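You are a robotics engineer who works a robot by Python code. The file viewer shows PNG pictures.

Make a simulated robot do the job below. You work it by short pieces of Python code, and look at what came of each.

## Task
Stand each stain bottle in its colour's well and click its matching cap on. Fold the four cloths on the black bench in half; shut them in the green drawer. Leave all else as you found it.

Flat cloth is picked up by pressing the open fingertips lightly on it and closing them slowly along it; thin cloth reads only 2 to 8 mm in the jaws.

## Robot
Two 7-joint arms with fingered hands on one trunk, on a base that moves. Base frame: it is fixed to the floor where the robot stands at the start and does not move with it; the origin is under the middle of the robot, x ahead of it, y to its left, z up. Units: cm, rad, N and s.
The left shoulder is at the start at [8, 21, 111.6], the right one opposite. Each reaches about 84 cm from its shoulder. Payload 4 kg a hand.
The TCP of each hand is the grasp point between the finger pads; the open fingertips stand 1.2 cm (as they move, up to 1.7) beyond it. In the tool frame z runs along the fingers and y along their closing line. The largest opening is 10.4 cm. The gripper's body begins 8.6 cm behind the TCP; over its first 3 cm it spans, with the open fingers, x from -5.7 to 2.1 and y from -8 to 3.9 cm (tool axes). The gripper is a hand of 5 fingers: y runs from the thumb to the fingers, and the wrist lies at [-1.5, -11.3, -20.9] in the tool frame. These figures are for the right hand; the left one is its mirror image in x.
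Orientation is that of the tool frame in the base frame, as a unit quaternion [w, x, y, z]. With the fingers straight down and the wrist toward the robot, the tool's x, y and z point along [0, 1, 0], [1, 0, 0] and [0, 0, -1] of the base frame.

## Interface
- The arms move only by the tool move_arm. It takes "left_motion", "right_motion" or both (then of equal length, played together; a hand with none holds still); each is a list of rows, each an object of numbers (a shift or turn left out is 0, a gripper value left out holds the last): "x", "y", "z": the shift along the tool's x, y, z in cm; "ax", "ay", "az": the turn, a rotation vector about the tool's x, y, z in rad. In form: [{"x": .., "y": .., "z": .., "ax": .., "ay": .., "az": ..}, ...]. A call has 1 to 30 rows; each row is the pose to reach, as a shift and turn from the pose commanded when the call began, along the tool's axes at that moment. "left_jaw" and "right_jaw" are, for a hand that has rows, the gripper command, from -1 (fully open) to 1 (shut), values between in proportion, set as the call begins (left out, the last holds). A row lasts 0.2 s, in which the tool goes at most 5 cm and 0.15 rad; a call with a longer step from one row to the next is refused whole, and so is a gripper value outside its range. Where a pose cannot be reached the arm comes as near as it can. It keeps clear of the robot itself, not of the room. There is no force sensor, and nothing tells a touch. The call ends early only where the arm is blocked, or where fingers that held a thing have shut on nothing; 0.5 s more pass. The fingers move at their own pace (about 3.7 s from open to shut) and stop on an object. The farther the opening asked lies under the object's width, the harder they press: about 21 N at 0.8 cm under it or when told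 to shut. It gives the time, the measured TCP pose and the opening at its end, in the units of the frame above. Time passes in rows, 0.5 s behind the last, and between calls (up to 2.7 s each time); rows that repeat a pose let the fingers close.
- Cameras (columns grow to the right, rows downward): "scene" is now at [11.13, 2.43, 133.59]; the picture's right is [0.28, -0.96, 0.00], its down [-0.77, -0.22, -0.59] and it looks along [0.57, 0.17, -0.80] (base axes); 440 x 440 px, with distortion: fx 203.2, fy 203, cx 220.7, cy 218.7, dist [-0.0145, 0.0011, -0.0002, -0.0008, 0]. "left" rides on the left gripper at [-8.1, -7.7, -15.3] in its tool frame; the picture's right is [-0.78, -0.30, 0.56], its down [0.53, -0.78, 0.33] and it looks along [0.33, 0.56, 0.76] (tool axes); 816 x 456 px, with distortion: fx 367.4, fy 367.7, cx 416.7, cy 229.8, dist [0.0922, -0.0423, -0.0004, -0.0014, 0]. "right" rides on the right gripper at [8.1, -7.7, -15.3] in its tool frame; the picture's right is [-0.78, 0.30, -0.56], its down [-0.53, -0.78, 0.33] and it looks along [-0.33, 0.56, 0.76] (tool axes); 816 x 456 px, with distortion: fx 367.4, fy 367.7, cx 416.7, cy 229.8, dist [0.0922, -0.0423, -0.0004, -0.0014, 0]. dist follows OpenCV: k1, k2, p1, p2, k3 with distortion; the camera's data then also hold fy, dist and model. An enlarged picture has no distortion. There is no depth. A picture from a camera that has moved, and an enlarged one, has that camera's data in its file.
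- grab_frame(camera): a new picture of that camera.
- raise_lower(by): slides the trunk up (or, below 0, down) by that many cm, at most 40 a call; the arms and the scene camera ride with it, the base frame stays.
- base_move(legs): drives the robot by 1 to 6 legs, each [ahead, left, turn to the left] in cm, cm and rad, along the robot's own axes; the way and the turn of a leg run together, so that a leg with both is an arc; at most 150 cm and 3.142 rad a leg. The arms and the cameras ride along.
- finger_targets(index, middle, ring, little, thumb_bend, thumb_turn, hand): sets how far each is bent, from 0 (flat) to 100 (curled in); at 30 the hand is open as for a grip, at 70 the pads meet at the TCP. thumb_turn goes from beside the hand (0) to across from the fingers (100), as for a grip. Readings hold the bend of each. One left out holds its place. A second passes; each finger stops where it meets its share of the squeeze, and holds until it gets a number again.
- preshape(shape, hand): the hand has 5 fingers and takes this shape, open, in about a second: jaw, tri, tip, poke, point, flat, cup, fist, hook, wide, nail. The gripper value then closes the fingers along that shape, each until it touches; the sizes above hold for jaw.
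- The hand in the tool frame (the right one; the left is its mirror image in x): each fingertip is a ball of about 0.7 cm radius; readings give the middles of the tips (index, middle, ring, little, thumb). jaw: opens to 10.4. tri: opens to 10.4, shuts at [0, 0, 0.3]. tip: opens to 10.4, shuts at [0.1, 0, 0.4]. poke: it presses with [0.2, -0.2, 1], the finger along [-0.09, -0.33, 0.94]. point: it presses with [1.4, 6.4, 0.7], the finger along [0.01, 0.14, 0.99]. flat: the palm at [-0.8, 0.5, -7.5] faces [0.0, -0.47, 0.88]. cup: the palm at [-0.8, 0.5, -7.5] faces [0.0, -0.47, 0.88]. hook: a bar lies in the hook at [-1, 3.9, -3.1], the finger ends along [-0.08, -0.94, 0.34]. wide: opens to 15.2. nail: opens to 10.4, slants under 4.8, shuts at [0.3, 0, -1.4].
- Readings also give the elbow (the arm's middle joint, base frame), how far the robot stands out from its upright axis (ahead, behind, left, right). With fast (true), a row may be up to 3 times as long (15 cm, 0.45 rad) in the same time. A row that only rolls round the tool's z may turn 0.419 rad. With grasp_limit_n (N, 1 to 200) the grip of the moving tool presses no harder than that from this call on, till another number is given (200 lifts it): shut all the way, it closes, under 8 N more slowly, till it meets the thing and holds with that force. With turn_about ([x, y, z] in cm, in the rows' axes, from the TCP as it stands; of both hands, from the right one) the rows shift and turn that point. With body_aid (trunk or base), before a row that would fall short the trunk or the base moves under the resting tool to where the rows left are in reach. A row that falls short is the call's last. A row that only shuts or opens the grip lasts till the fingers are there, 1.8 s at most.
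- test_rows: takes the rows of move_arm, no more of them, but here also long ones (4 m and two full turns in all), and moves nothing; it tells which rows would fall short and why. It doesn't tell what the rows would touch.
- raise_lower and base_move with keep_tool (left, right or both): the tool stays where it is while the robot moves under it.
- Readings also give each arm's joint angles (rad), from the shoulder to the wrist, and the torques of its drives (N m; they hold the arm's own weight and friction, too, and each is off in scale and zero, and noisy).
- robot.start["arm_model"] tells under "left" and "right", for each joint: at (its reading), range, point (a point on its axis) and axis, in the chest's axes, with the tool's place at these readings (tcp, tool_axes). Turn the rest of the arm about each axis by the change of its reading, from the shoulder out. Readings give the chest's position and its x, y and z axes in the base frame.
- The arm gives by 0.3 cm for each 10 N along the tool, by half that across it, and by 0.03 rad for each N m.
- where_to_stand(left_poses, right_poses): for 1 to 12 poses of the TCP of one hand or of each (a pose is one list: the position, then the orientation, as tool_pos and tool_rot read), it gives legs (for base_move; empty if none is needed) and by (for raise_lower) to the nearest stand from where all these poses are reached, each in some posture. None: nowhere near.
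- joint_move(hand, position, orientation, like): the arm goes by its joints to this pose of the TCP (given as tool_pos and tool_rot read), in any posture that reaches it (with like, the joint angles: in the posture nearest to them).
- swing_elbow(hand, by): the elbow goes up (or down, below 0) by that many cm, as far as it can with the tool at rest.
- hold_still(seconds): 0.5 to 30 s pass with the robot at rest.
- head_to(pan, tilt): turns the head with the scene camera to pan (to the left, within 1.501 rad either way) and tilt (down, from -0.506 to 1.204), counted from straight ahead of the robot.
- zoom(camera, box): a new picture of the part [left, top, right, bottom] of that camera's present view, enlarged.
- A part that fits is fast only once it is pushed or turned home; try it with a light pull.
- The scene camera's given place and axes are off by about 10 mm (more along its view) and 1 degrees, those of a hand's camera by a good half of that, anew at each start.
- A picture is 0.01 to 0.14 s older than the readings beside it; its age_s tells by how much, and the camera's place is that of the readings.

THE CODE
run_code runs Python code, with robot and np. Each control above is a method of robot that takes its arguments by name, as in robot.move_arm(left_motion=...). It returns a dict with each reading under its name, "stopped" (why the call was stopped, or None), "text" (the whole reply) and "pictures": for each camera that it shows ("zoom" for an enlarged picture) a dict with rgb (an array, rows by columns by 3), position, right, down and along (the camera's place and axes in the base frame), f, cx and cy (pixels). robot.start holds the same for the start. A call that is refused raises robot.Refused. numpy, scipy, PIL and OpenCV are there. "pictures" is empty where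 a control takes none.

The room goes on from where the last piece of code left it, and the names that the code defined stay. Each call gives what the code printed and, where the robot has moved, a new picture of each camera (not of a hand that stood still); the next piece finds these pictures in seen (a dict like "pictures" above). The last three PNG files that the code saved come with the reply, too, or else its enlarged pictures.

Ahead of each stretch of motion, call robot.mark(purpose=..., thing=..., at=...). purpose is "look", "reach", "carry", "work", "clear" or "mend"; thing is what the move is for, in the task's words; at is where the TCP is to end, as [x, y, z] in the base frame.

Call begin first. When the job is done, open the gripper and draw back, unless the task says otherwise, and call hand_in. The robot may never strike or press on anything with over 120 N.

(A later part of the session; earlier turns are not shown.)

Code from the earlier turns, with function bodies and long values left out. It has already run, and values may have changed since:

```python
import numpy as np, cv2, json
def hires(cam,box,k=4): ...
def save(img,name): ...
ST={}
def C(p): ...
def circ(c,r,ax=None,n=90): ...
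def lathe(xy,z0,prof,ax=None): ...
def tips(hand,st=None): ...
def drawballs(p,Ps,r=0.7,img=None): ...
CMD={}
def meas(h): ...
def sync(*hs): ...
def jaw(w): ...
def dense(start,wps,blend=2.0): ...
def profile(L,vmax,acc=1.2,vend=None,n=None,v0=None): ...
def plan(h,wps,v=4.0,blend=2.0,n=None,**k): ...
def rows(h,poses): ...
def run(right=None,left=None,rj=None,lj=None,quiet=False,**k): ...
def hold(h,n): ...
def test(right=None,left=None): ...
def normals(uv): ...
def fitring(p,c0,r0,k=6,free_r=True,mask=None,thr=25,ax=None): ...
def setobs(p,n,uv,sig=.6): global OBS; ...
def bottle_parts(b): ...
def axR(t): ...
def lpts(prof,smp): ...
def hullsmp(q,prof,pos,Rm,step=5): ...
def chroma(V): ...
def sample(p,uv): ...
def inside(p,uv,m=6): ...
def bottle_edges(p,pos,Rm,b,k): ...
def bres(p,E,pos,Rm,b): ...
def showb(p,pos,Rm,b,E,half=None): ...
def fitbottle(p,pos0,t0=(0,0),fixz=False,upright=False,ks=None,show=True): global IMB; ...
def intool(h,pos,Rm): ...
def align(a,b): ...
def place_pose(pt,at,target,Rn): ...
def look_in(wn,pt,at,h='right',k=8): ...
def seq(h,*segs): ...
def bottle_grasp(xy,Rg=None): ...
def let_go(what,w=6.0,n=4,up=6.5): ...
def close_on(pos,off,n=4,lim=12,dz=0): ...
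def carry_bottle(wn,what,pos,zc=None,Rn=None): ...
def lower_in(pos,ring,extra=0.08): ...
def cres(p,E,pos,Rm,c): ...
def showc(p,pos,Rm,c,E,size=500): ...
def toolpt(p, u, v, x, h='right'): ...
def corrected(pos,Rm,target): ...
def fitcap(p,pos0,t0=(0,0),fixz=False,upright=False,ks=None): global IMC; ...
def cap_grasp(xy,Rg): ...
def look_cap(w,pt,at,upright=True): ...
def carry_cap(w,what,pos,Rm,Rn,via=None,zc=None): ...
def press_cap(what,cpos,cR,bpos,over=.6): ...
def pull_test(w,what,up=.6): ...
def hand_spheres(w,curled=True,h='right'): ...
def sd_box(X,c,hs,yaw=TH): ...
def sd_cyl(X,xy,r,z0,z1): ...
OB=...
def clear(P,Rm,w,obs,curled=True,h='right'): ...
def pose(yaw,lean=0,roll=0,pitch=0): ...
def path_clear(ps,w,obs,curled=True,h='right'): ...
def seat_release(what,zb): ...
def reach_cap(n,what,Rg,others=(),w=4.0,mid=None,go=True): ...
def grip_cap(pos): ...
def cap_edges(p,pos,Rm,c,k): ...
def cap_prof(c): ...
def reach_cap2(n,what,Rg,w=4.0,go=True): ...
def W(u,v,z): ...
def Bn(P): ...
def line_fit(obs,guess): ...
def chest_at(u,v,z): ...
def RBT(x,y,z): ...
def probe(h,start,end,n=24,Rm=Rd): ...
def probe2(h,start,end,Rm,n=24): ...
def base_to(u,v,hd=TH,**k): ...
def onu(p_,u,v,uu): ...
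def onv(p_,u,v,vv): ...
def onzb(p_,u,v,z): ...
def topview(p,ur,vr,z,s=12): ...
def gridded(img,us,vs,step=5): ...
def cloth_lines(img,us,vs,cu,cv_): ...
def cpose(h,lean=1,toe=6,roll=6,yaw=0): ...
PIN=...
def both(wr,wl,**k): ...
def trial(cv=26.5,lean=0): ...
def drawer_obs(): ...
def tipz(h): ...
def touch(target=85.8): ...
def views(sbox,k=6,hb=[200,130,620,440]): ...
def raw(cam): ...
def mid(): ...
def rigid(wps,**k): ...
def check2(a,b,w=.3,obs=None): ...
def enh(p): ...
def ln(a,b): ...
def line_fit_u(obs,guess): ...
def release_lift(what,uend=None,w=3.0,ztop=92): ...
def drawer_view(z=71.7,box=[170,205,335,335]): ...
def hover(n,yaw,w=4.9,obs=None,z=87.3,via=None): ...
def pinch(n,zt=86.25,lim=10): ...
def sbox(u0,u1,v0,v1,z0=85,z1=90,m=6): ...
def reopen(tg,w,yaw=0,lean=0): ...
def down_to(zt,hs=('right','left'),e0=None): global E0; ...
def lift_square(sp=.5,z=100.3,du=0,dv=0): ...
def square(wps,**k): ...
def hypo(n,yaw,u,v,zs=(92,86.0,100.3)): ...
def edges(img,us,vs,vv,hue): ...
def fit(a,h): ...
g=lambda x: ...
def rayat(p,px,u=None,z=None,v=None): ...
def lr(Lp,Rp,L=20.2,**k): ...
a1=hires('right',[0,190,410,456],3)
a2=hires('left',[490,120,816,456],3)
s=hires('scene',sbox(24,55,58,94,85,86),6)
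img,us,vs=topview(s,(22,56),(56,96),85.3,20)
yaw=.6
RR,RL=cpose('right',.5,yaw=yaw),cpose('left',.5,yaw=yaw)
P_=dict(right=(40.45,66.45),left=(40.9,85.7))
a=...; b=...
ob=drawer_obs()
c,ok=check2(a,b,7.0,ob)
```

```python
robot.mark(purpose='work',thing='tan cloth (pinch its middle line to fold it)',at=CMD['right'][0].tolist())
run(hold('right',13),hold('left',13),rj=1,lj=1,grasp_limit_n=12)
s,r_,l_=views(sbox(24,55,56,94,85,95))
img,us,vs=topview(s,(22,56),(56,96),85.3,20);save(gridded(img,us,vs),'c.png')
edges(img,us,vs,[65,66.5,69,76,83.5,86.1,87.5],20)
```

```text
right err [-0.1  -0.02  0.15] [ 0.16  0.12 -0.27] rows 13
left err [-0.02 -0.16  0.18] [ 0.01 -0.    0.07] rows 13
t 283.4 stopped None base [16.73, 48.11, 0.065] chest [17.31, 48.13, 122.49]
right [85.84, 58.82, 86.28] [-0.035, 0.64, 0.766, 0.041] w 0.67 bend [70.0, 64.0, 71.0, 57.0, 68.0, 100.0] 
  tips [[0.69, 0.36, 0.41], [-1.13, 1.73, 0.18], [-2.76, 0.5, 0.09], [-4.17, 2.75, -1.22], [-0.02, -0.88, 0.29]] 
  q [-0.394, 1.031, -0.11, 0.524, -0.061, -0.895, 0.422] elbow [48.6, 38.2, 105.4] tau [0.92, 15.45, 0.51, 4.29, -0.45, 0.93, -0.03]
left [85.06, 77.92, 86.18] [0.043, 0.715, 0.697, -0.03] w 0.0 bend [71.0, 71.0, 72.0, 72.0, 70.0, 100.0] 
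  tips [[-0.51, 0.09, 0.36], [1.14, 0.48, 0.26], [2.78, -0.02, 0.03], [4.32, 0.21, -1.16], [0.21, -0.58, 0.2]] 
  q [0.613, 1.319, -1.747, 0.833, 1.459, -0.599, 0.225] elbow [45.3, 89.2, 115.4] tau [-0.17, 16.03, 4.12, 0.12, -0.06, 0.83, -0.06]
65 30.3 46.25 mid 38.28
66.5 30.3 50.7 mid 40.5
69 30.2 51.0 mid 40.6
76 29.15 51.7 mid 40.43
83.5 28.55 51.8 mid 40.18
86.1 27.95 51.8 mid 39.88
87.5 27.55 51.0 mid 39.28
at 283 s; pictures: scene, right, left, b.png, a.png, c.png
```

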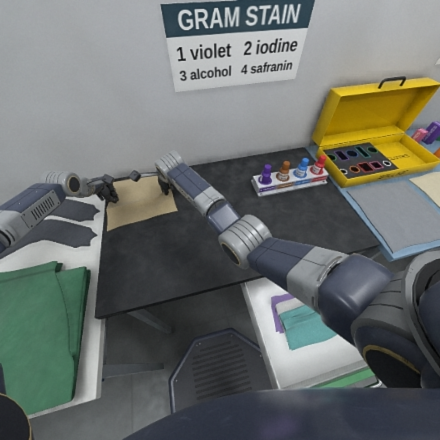

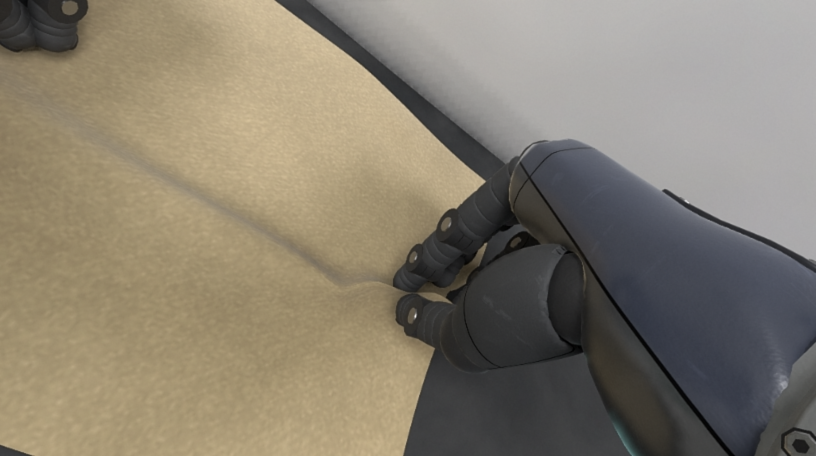

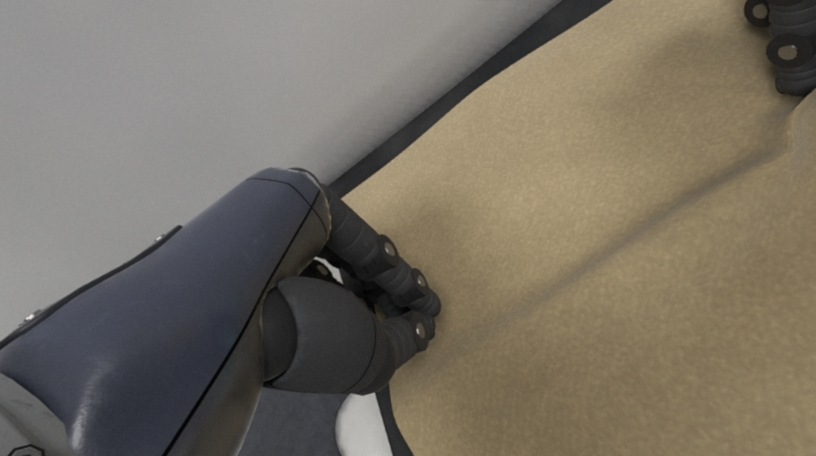

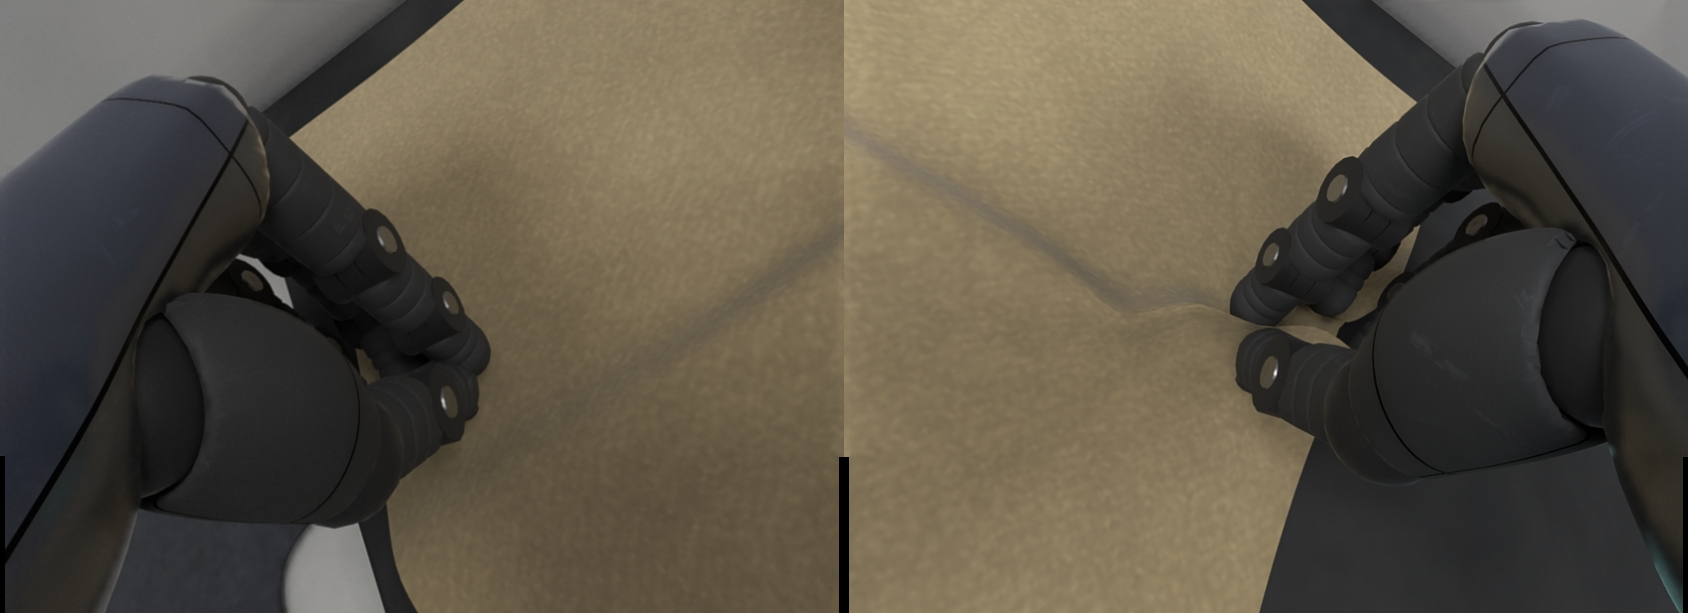

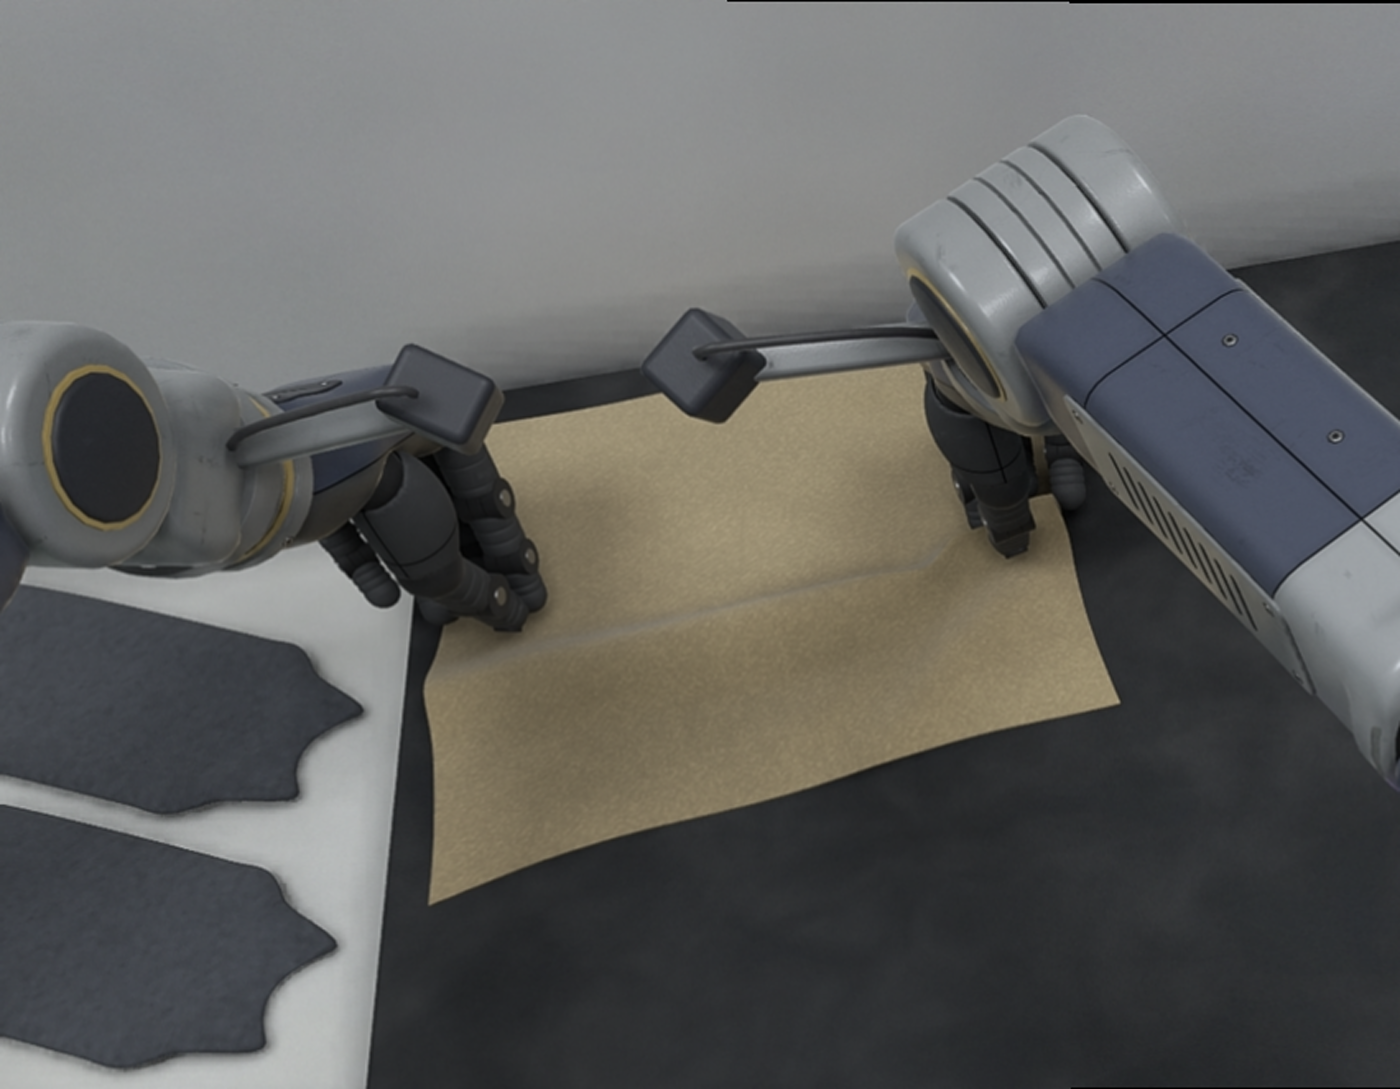

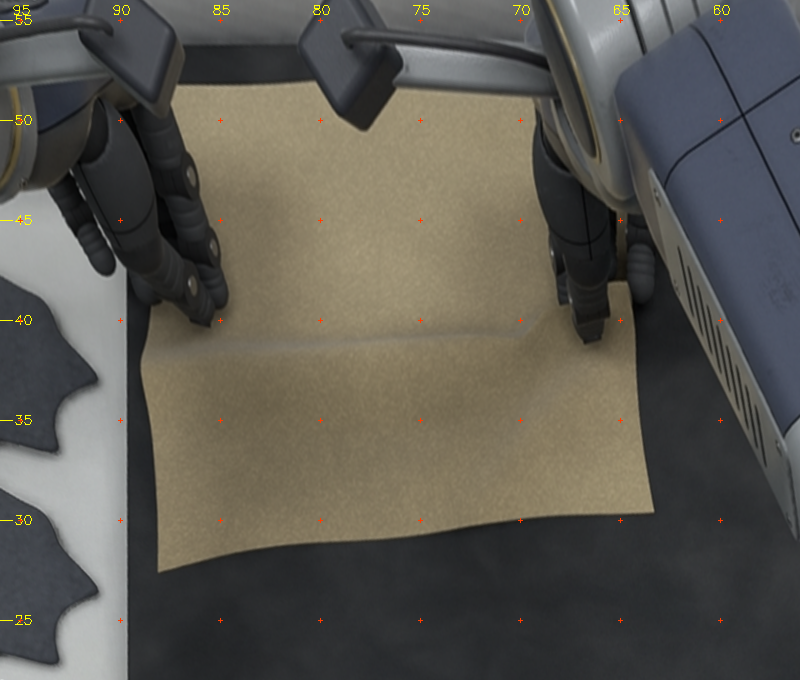

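```python
tg=(40.0,86.0)
robot.mark(purpose='mend',thing='tan cloth (left pinch missed, pinch again)',at=W(*tg,86.05).tolist())
p0,R0=CMD['left'];RL=cpose('left',.5,yaw=.6)
o=[(p0+[0,0,1.0],R0),(p0+[0,0,2.1],R0),(W(*tg,88.5),RL)]+[(W(*tg,88.5),RL)]*7+[(W(*tg,88.0),RL),(W(*tg,87.3),RL)]
run(None,o,lj=jaw(7.2));print(Bn(tips('left')))
assert abs(ST['left_gripper_width']-7.2)<.4
down_to(86.02,hs=('left',))
s,r_,l_=views(sbox(24,55,56,94,85,95))
```

```text
left err [-0.03 -0.11  0.07] [ 0.01 -0.    0.07] rows 12
t 286.2 stopped None base [16.73, 48.11, 0.065] chest [17.36, 48.15, 122.58]
left [84.13, 78.21, 87.37] [0.043, 0.715, 0.697, -0.03] w 7.32 bend [42.0, 42.0, 42.0, 43.0, 42.0, 99.0] 
  tips [[-0.6, 4.31, 0.32], [1.04, 4.3, 0.42], [2.67, 4.32, 0.0], [4.28, 4.5, -1.35], [-0.06, -4.35, 0.3]] 
  q [0.661, 1.349, -1.766, 0.913, 1.438, -0.607, 0.274] elbow [44.5, 90.3, 116.4] tau [-0.56, 16.21, 4.69, 0.39, -0.08, 0.98, 0.0]
[[44.2  84.87 87.2 ]
 [44.34 86.48 86.93]
 [44.51 88.14 87.18]
 [44.83 89.86 88.36]
 [35.63 86.2  86.99]]
left err [ 0.01 -0.11  0.33] [ 0.01 -0.32  0.17] rows 3
t 287.1 stopped None base [16.73, 48.11, 0.065] chest [17.3, 48.14, 122.59]
left [84.17, 78.21, 86.28] [0.045, 0.715, 0.698, -0.028] w 7.3 bend [42.0, 43.0, 42.0, 43.0, 42.0, 99.0] 
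  tips [[-0.6, 4.31, 0.32], [1.04, 4.3, 0.42], [2.67, 4.32, 0.0], [4.28, 4.5, -1.35], [-0.06, -4.35, 0.3]] 
  q [0.651, 1.325, -1.765, 0.887, 1.431, -0.592, 0.262] elbow [44.6, 90.0, 115.7] tau [-0.81, 13.45, 3.32, 0.62, -0.03, 0.39, -0.08]
left give 0.26 [86.13 85.86 86.11 87.3  85.88]
at 287 s; pictures: scene, left, b.png, a.png
```

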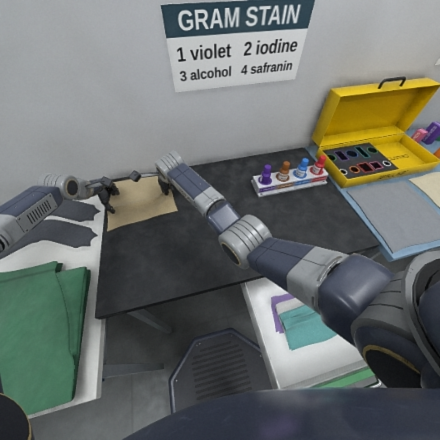

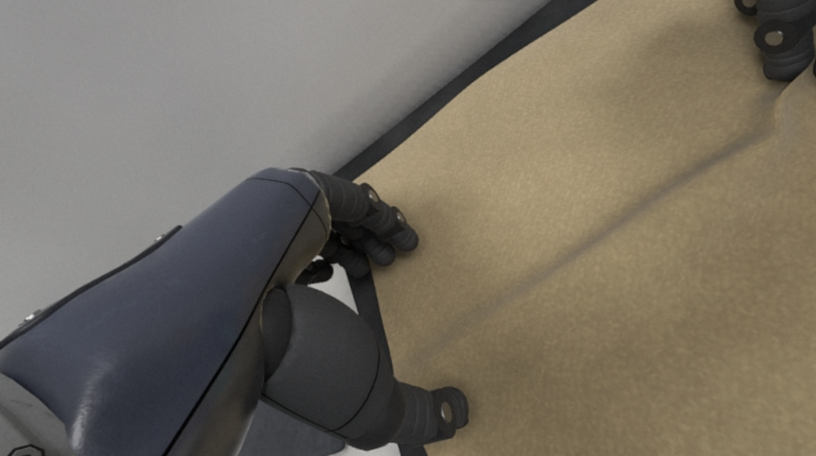

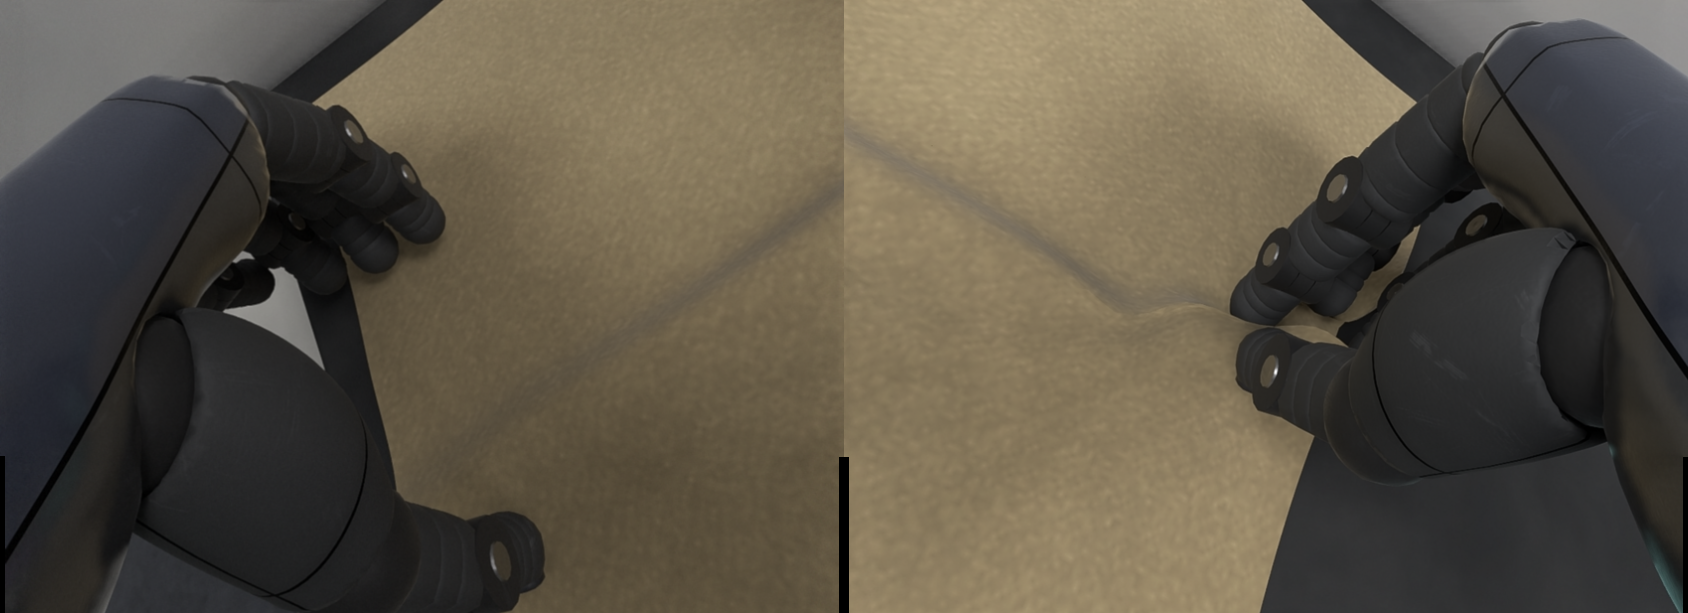

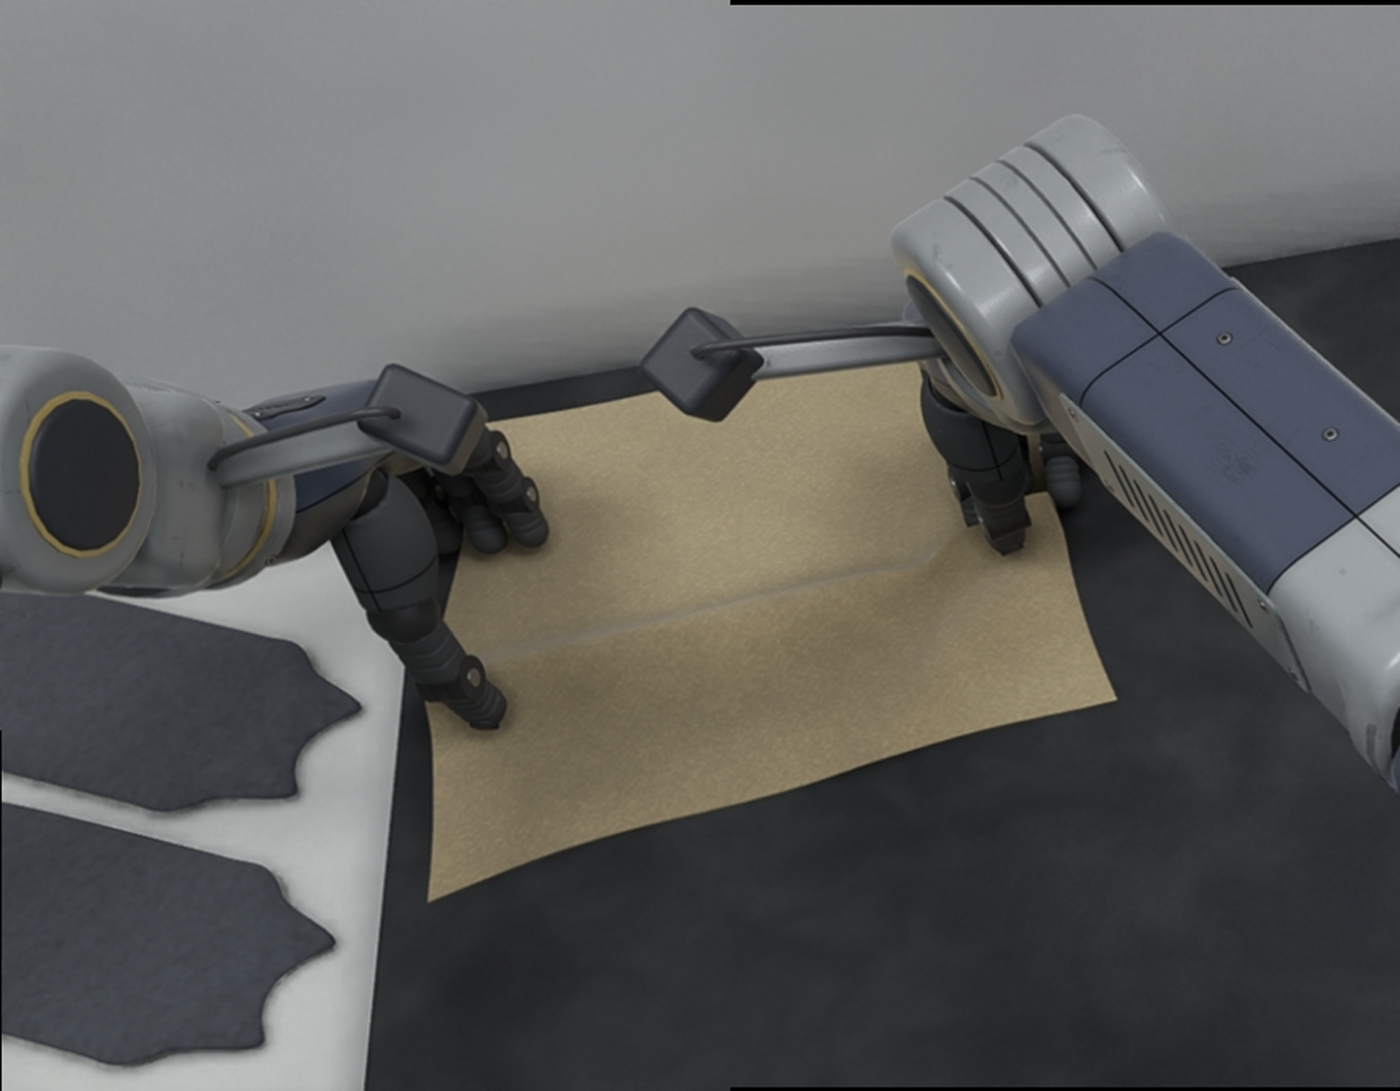

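```python
run(None,hold('left',13),lj=1,grasp_limit_n=12)
s,r_,l_=views(sbox(24,55,56,94,85,95))
img,us,vs=topview(s,(22,56),(56,96),85.3,20);save(gridded(img,us,vs),'c.png')
edges(img,us,vs,[65,66.5,69,76,83.5,86.1,87.5],20)
```

```text
left err [ 0.09 -0.15  0.25] [ 0.   -0.49  0.09] rows 13
t 292.5 stopped None base [16.73, 48.11, 0.065] chest [17.33, 48.12, 122.58]
left [84.25, 78.17, 86.2] [0.046, 0.715, 0.697, -0.027] w 1.18 bend [72.0, 59.0, 71.0, 71.0, 64.0, 100.0] 
  tips [[-0.65, -0.29, 0.18], [1.14, 2.1, 0.34], [2.71, 0.14, 0.12], [4.3, 0.49, -1.21], [0.07, -1.14, 0.06]] 
  q [0.651, 1.321, -1.765, 0.885, 1.429, -0.586, 0.26] elbow [44.6, 89.9, 115.6] tau [0.43, 14.26, 2.88, 0.56, -0.08, 0.02, -0.04]
65 30.3 46.3 mid 38.3
66.5 30.4 50.65 mid 40.53
69 30.65 50.85 mid 40.75
76 30.7 51.65 mid 41.18
83.5 31.45 50.5 mid 40.98
86.1 31.5 50.2 mid 40.85
87.5 31.4 50.05 mid 40.73
at 293 s; pictures: scene, left, b.png, a.png, c.png
```

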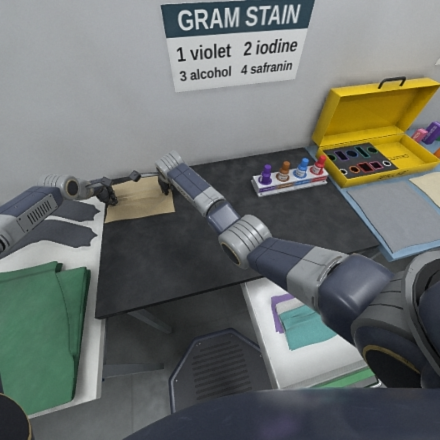

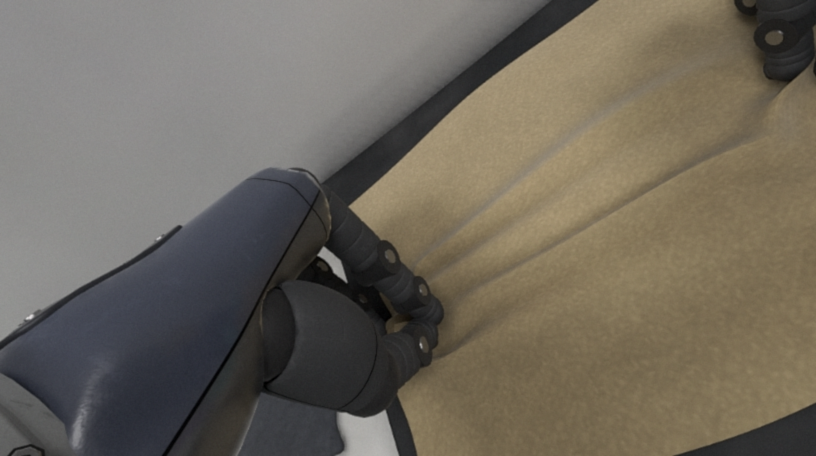

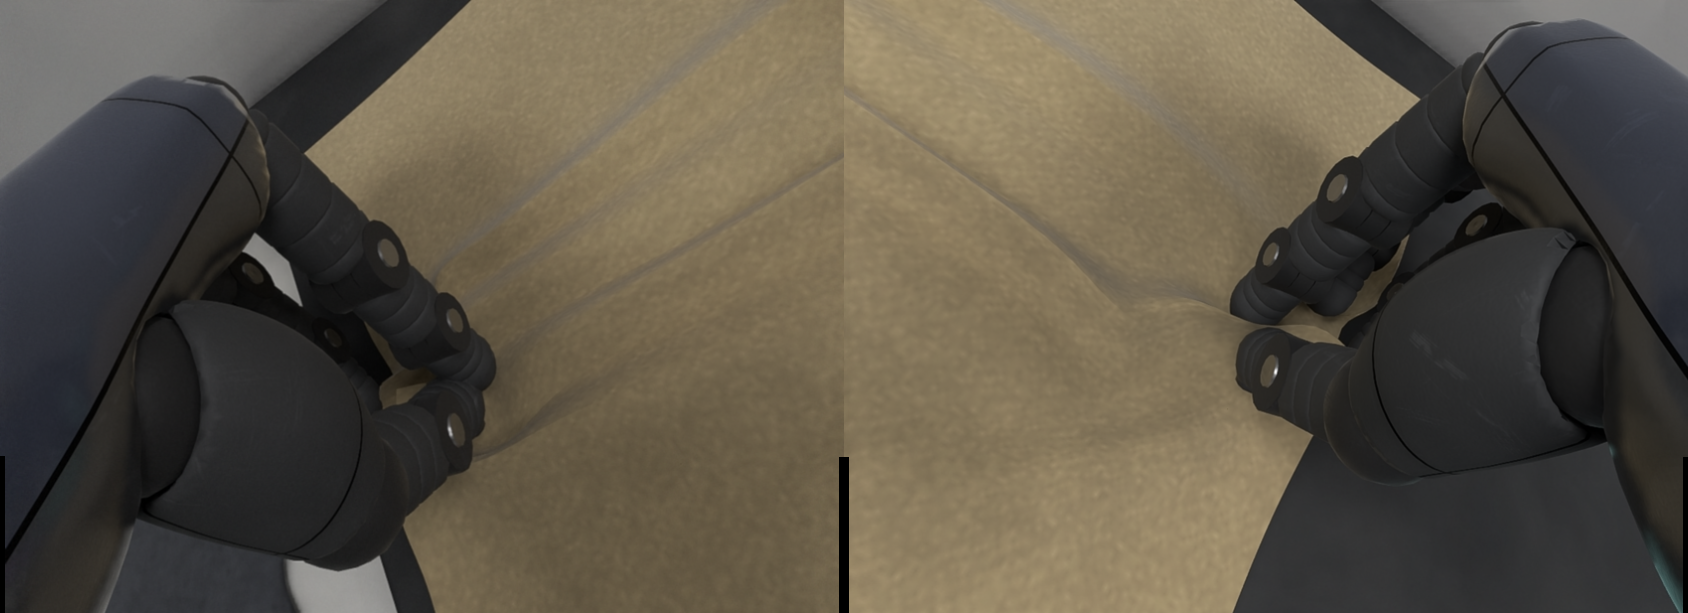

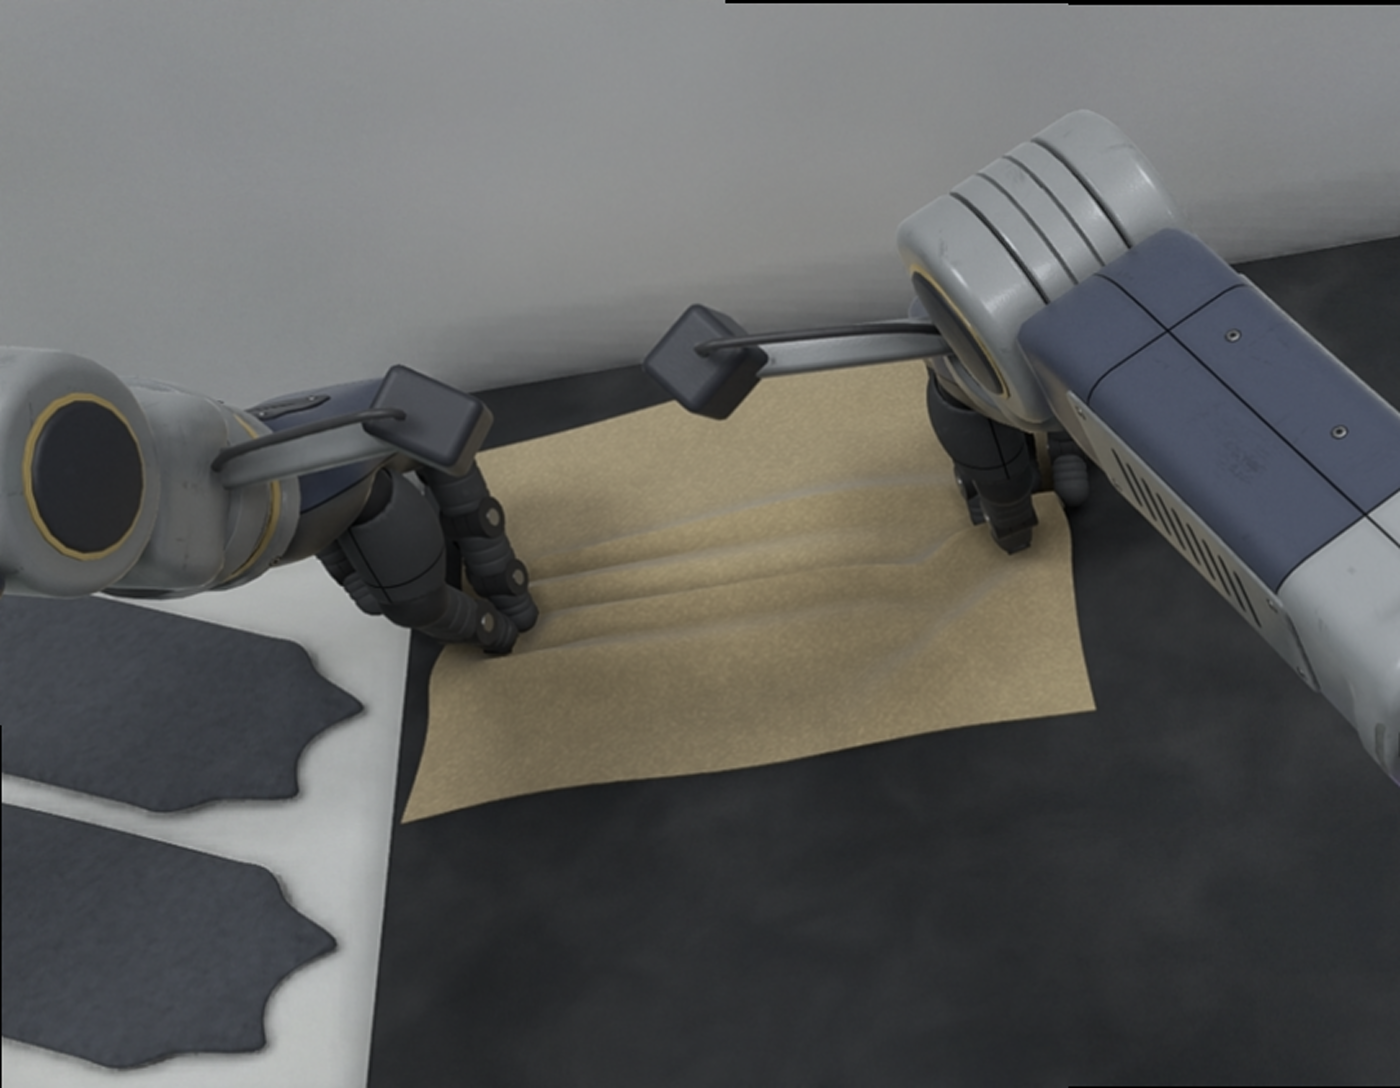

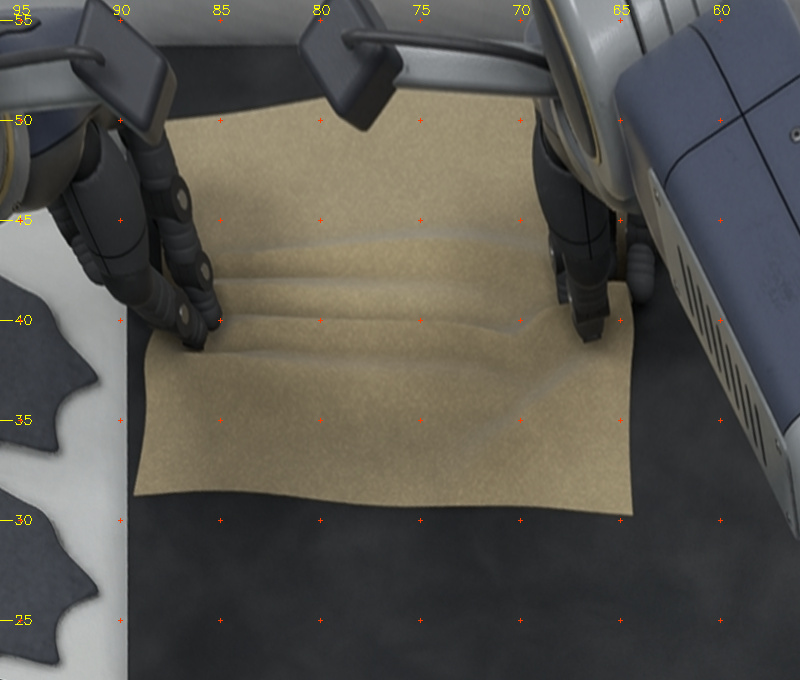

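```python
robot.mark(purpose='work',thing='tan cloth (lift its middle line so that it folds in half)',at=(CMD['right'][0]+[0,0,14]).tolist())
m=mid()
a,b=rigid([(m[0],m[1],m[2]+4.6)],v=1.0,v0=.4,vend=.8)
run(a,b)
s,r_,l_=views(sbox(24,55,56,94,85,95))
img,us,vs=topview(s,(22,56),(56,96),85.3,20);save(gridded(img,us,vs),'c.png')
```

```text
right err [ 0.02 -0.06  0.07] [ 0.09  0.03 -0.28] rows 5
left err [-0.01 -0.15  0.06] [ 0.01 -0.    0.07] rows 5
t 293.9 stopped stopped in row 5 (left hand): the held thing left the tool; the commanded pose is now the measured one base [16.73, 48.11, 0.065] chest [17.42, 48.15, 122.44]
right [85.96, 58.78, 90.8] [-0.034, 0.64, 0.766, 0.041] w 0.62 bend [70.0, 64.0, 71.0, 61.0, 69.0, 100.0] 
  tips [[0.69, 0.36, 0.41], [-1.13, 1.73, 0.18], [-2.76, 0.5, 0.09], [-4.15, 2.23, -1.15], [-0.22, -0.75, 0.3]] 
  q [-0.389, 1.058, -0.105, 0.634, -0.052, -1.026, 0.403] elbow [49.0, 38.3, 106.0] tau [0.32, 17.28, 0.67, 5.1, -0.17, 0.89, 0.01]
left [84.15, 78.17, 90.61] [0.043, 0.715, 0.697, -0.03] w 0.0 bend [69.0, 66.0, 71.0, 71.0, 70.0, 100.0] 
  tips [[-0.59, 0.25, 0.41], [1.1, 1.17, 0.43], [2.7, 0.37, 0.14], [4.3, 0.49, -1.21], [0.03, -0.71, 0.42]] 
  q [0.682, 1.419, -1.756, 0.972, 1.456, -0.66, 0.307] elbow [44.3, 91.0, 118.3] tau [-0.02, 16.55, 5.13, 0.15, 0.03, 0.84, -0.04]
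t: 293.9
left_tool_pos: [84.15, 78.17, 90.61]
left_tool_rot: [0.043, 0.715, 0.697, -0.03]
left_gripper_width: 0.0
left_shape: jaw
left_bend: [69.0, 66.0, 71.0, 71.0, 70.0, 100.0]
left_fingertips: [[-0.59, 0.25, 0.41], [1.1, 1.17, 0.43], [2.7, 0.37, 0.14], [4.3, 0.49, -1.21], [0.03, -0.71, 0.42]]
left_joint angles: [0.682, 1.419, -1.756, 0.972, 1.456, -0.66, 0.307]
left_joint torques: [-0.02, 16.55, 5.13, 0.15, 0.03, 0.84, -0.04]
left_elbow: [44.3, 91.0, 118.3]
right_tool_pos: [85.96, 58.78, 90.8]
right_tool_rot: [-0.034, 0.64, 0.766, 0.041]
right_gripper_width: 0.62
right_shape: jaw
right_bend
at 294 s; pictures: scene, right, left, b.png, a.png, c.png
```

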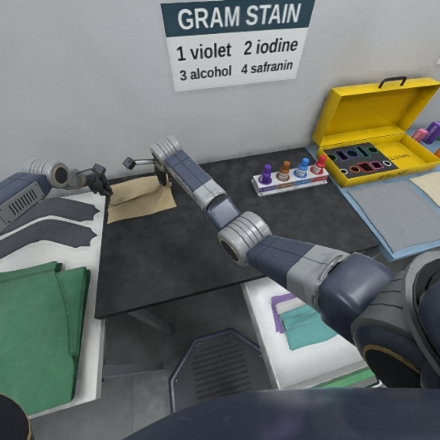

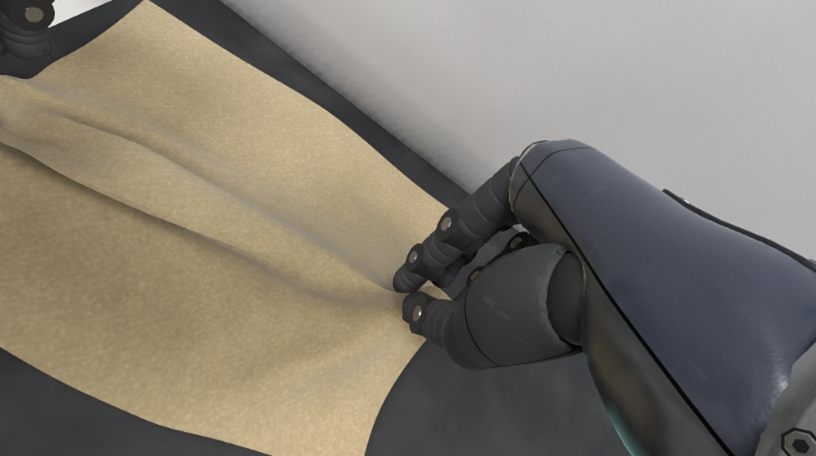

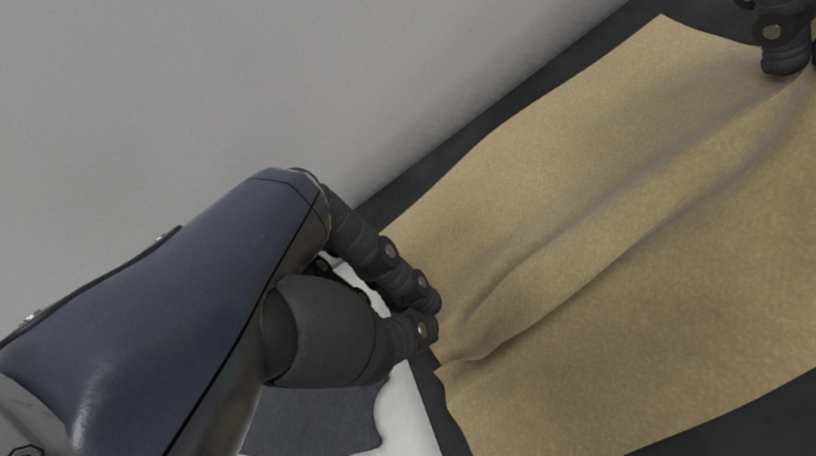

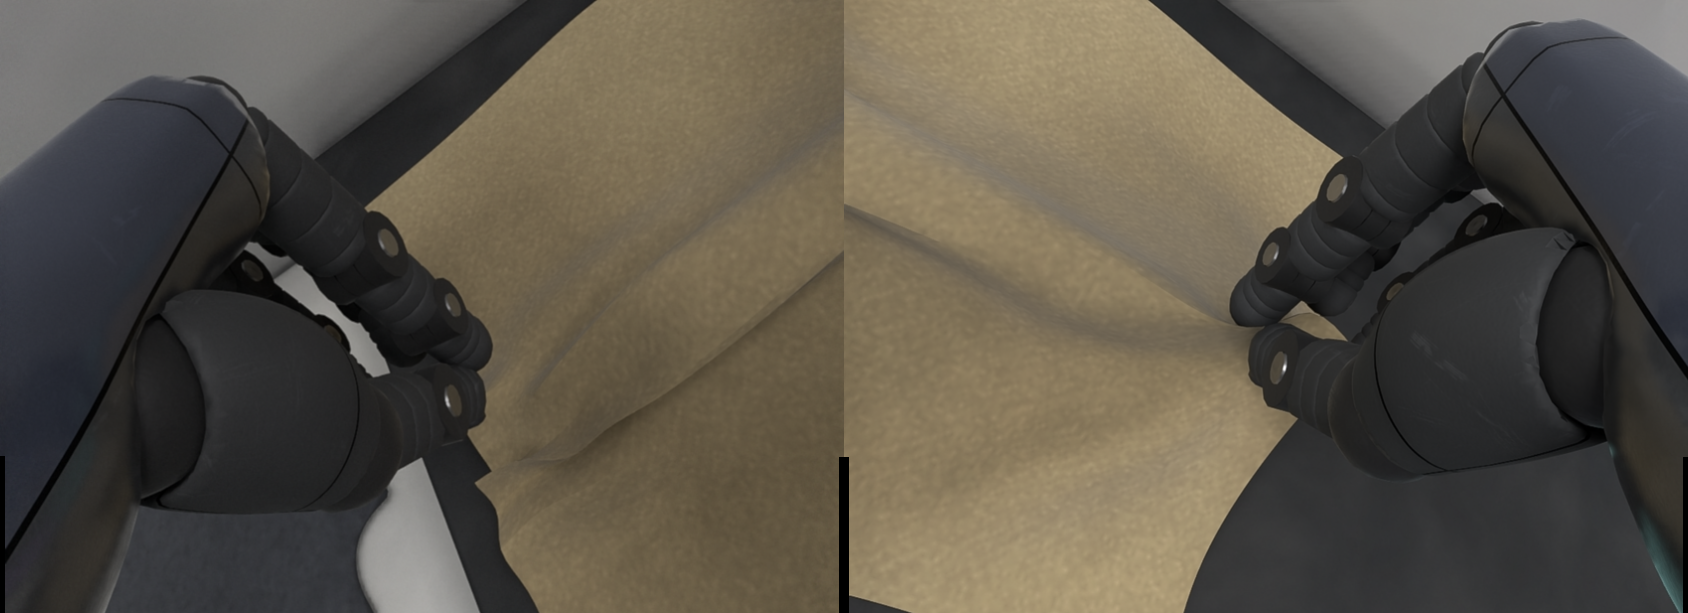

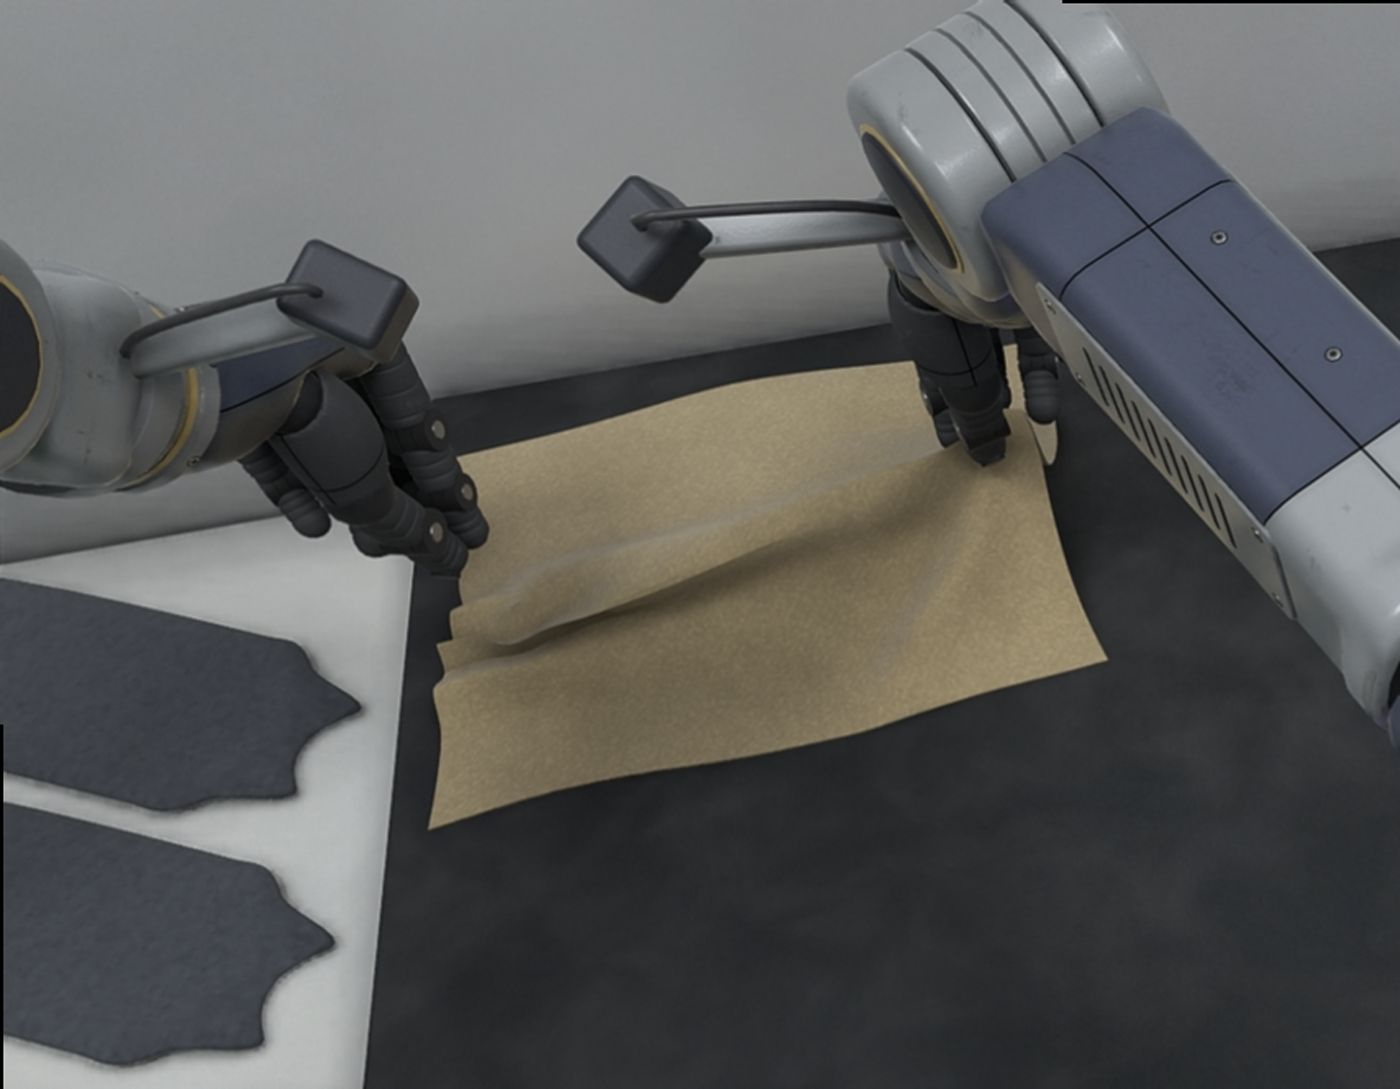

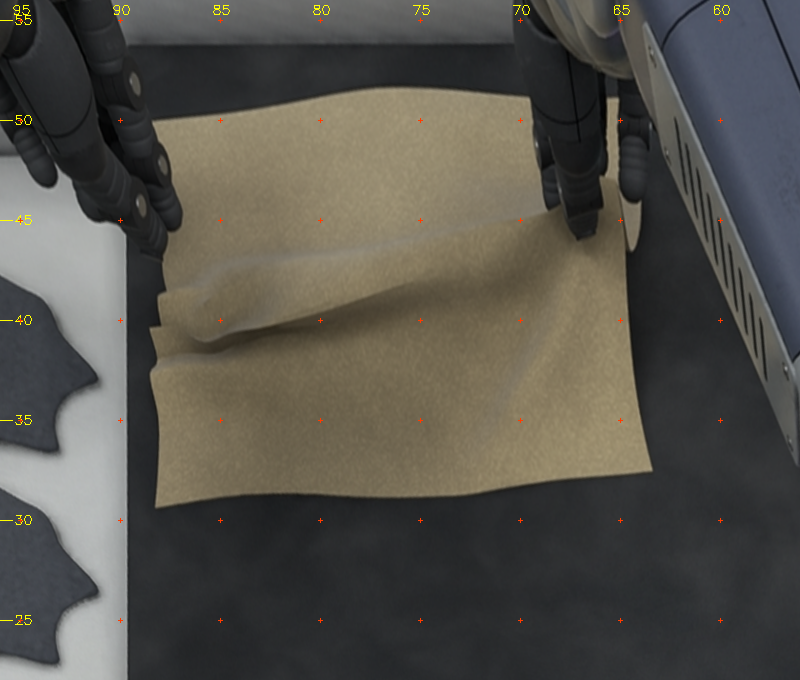

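```python
a1=hires('right',[0,0,300,260],3);a2=hires('left',[390,200,700,456],3);a0=hires('scene',sbox(33,47,72,91,85,90),6)
K1=760/a1['rgb'].shape[0];K2=760/a2['rgb'].shape[0]
def cl(x):
    lab=cv2.cvtColor(x,cv2.COLOR_RGB2LAB);lab[...,0]=cv2.createCLAHE(2.5,(3,3)).apply(lab[...,0]);return cv2.cvtColor(lab,cv2.COLOR_LAB2RGB)
save(cl(fit(a1['rgb'],760)),'a.png');save(cl(fit(a2['rgb'],760)),'b.png');K0=760/a0['rgb'].shape[0];save(cl(fit(a0['rgb'],760)),'c.png');print(K0,K1,K2)
```

```text
1.7272727272727273 0.9908735332464146 1.0052910052910053
at 294 s; pictures: a.png, b.png, c.png
```

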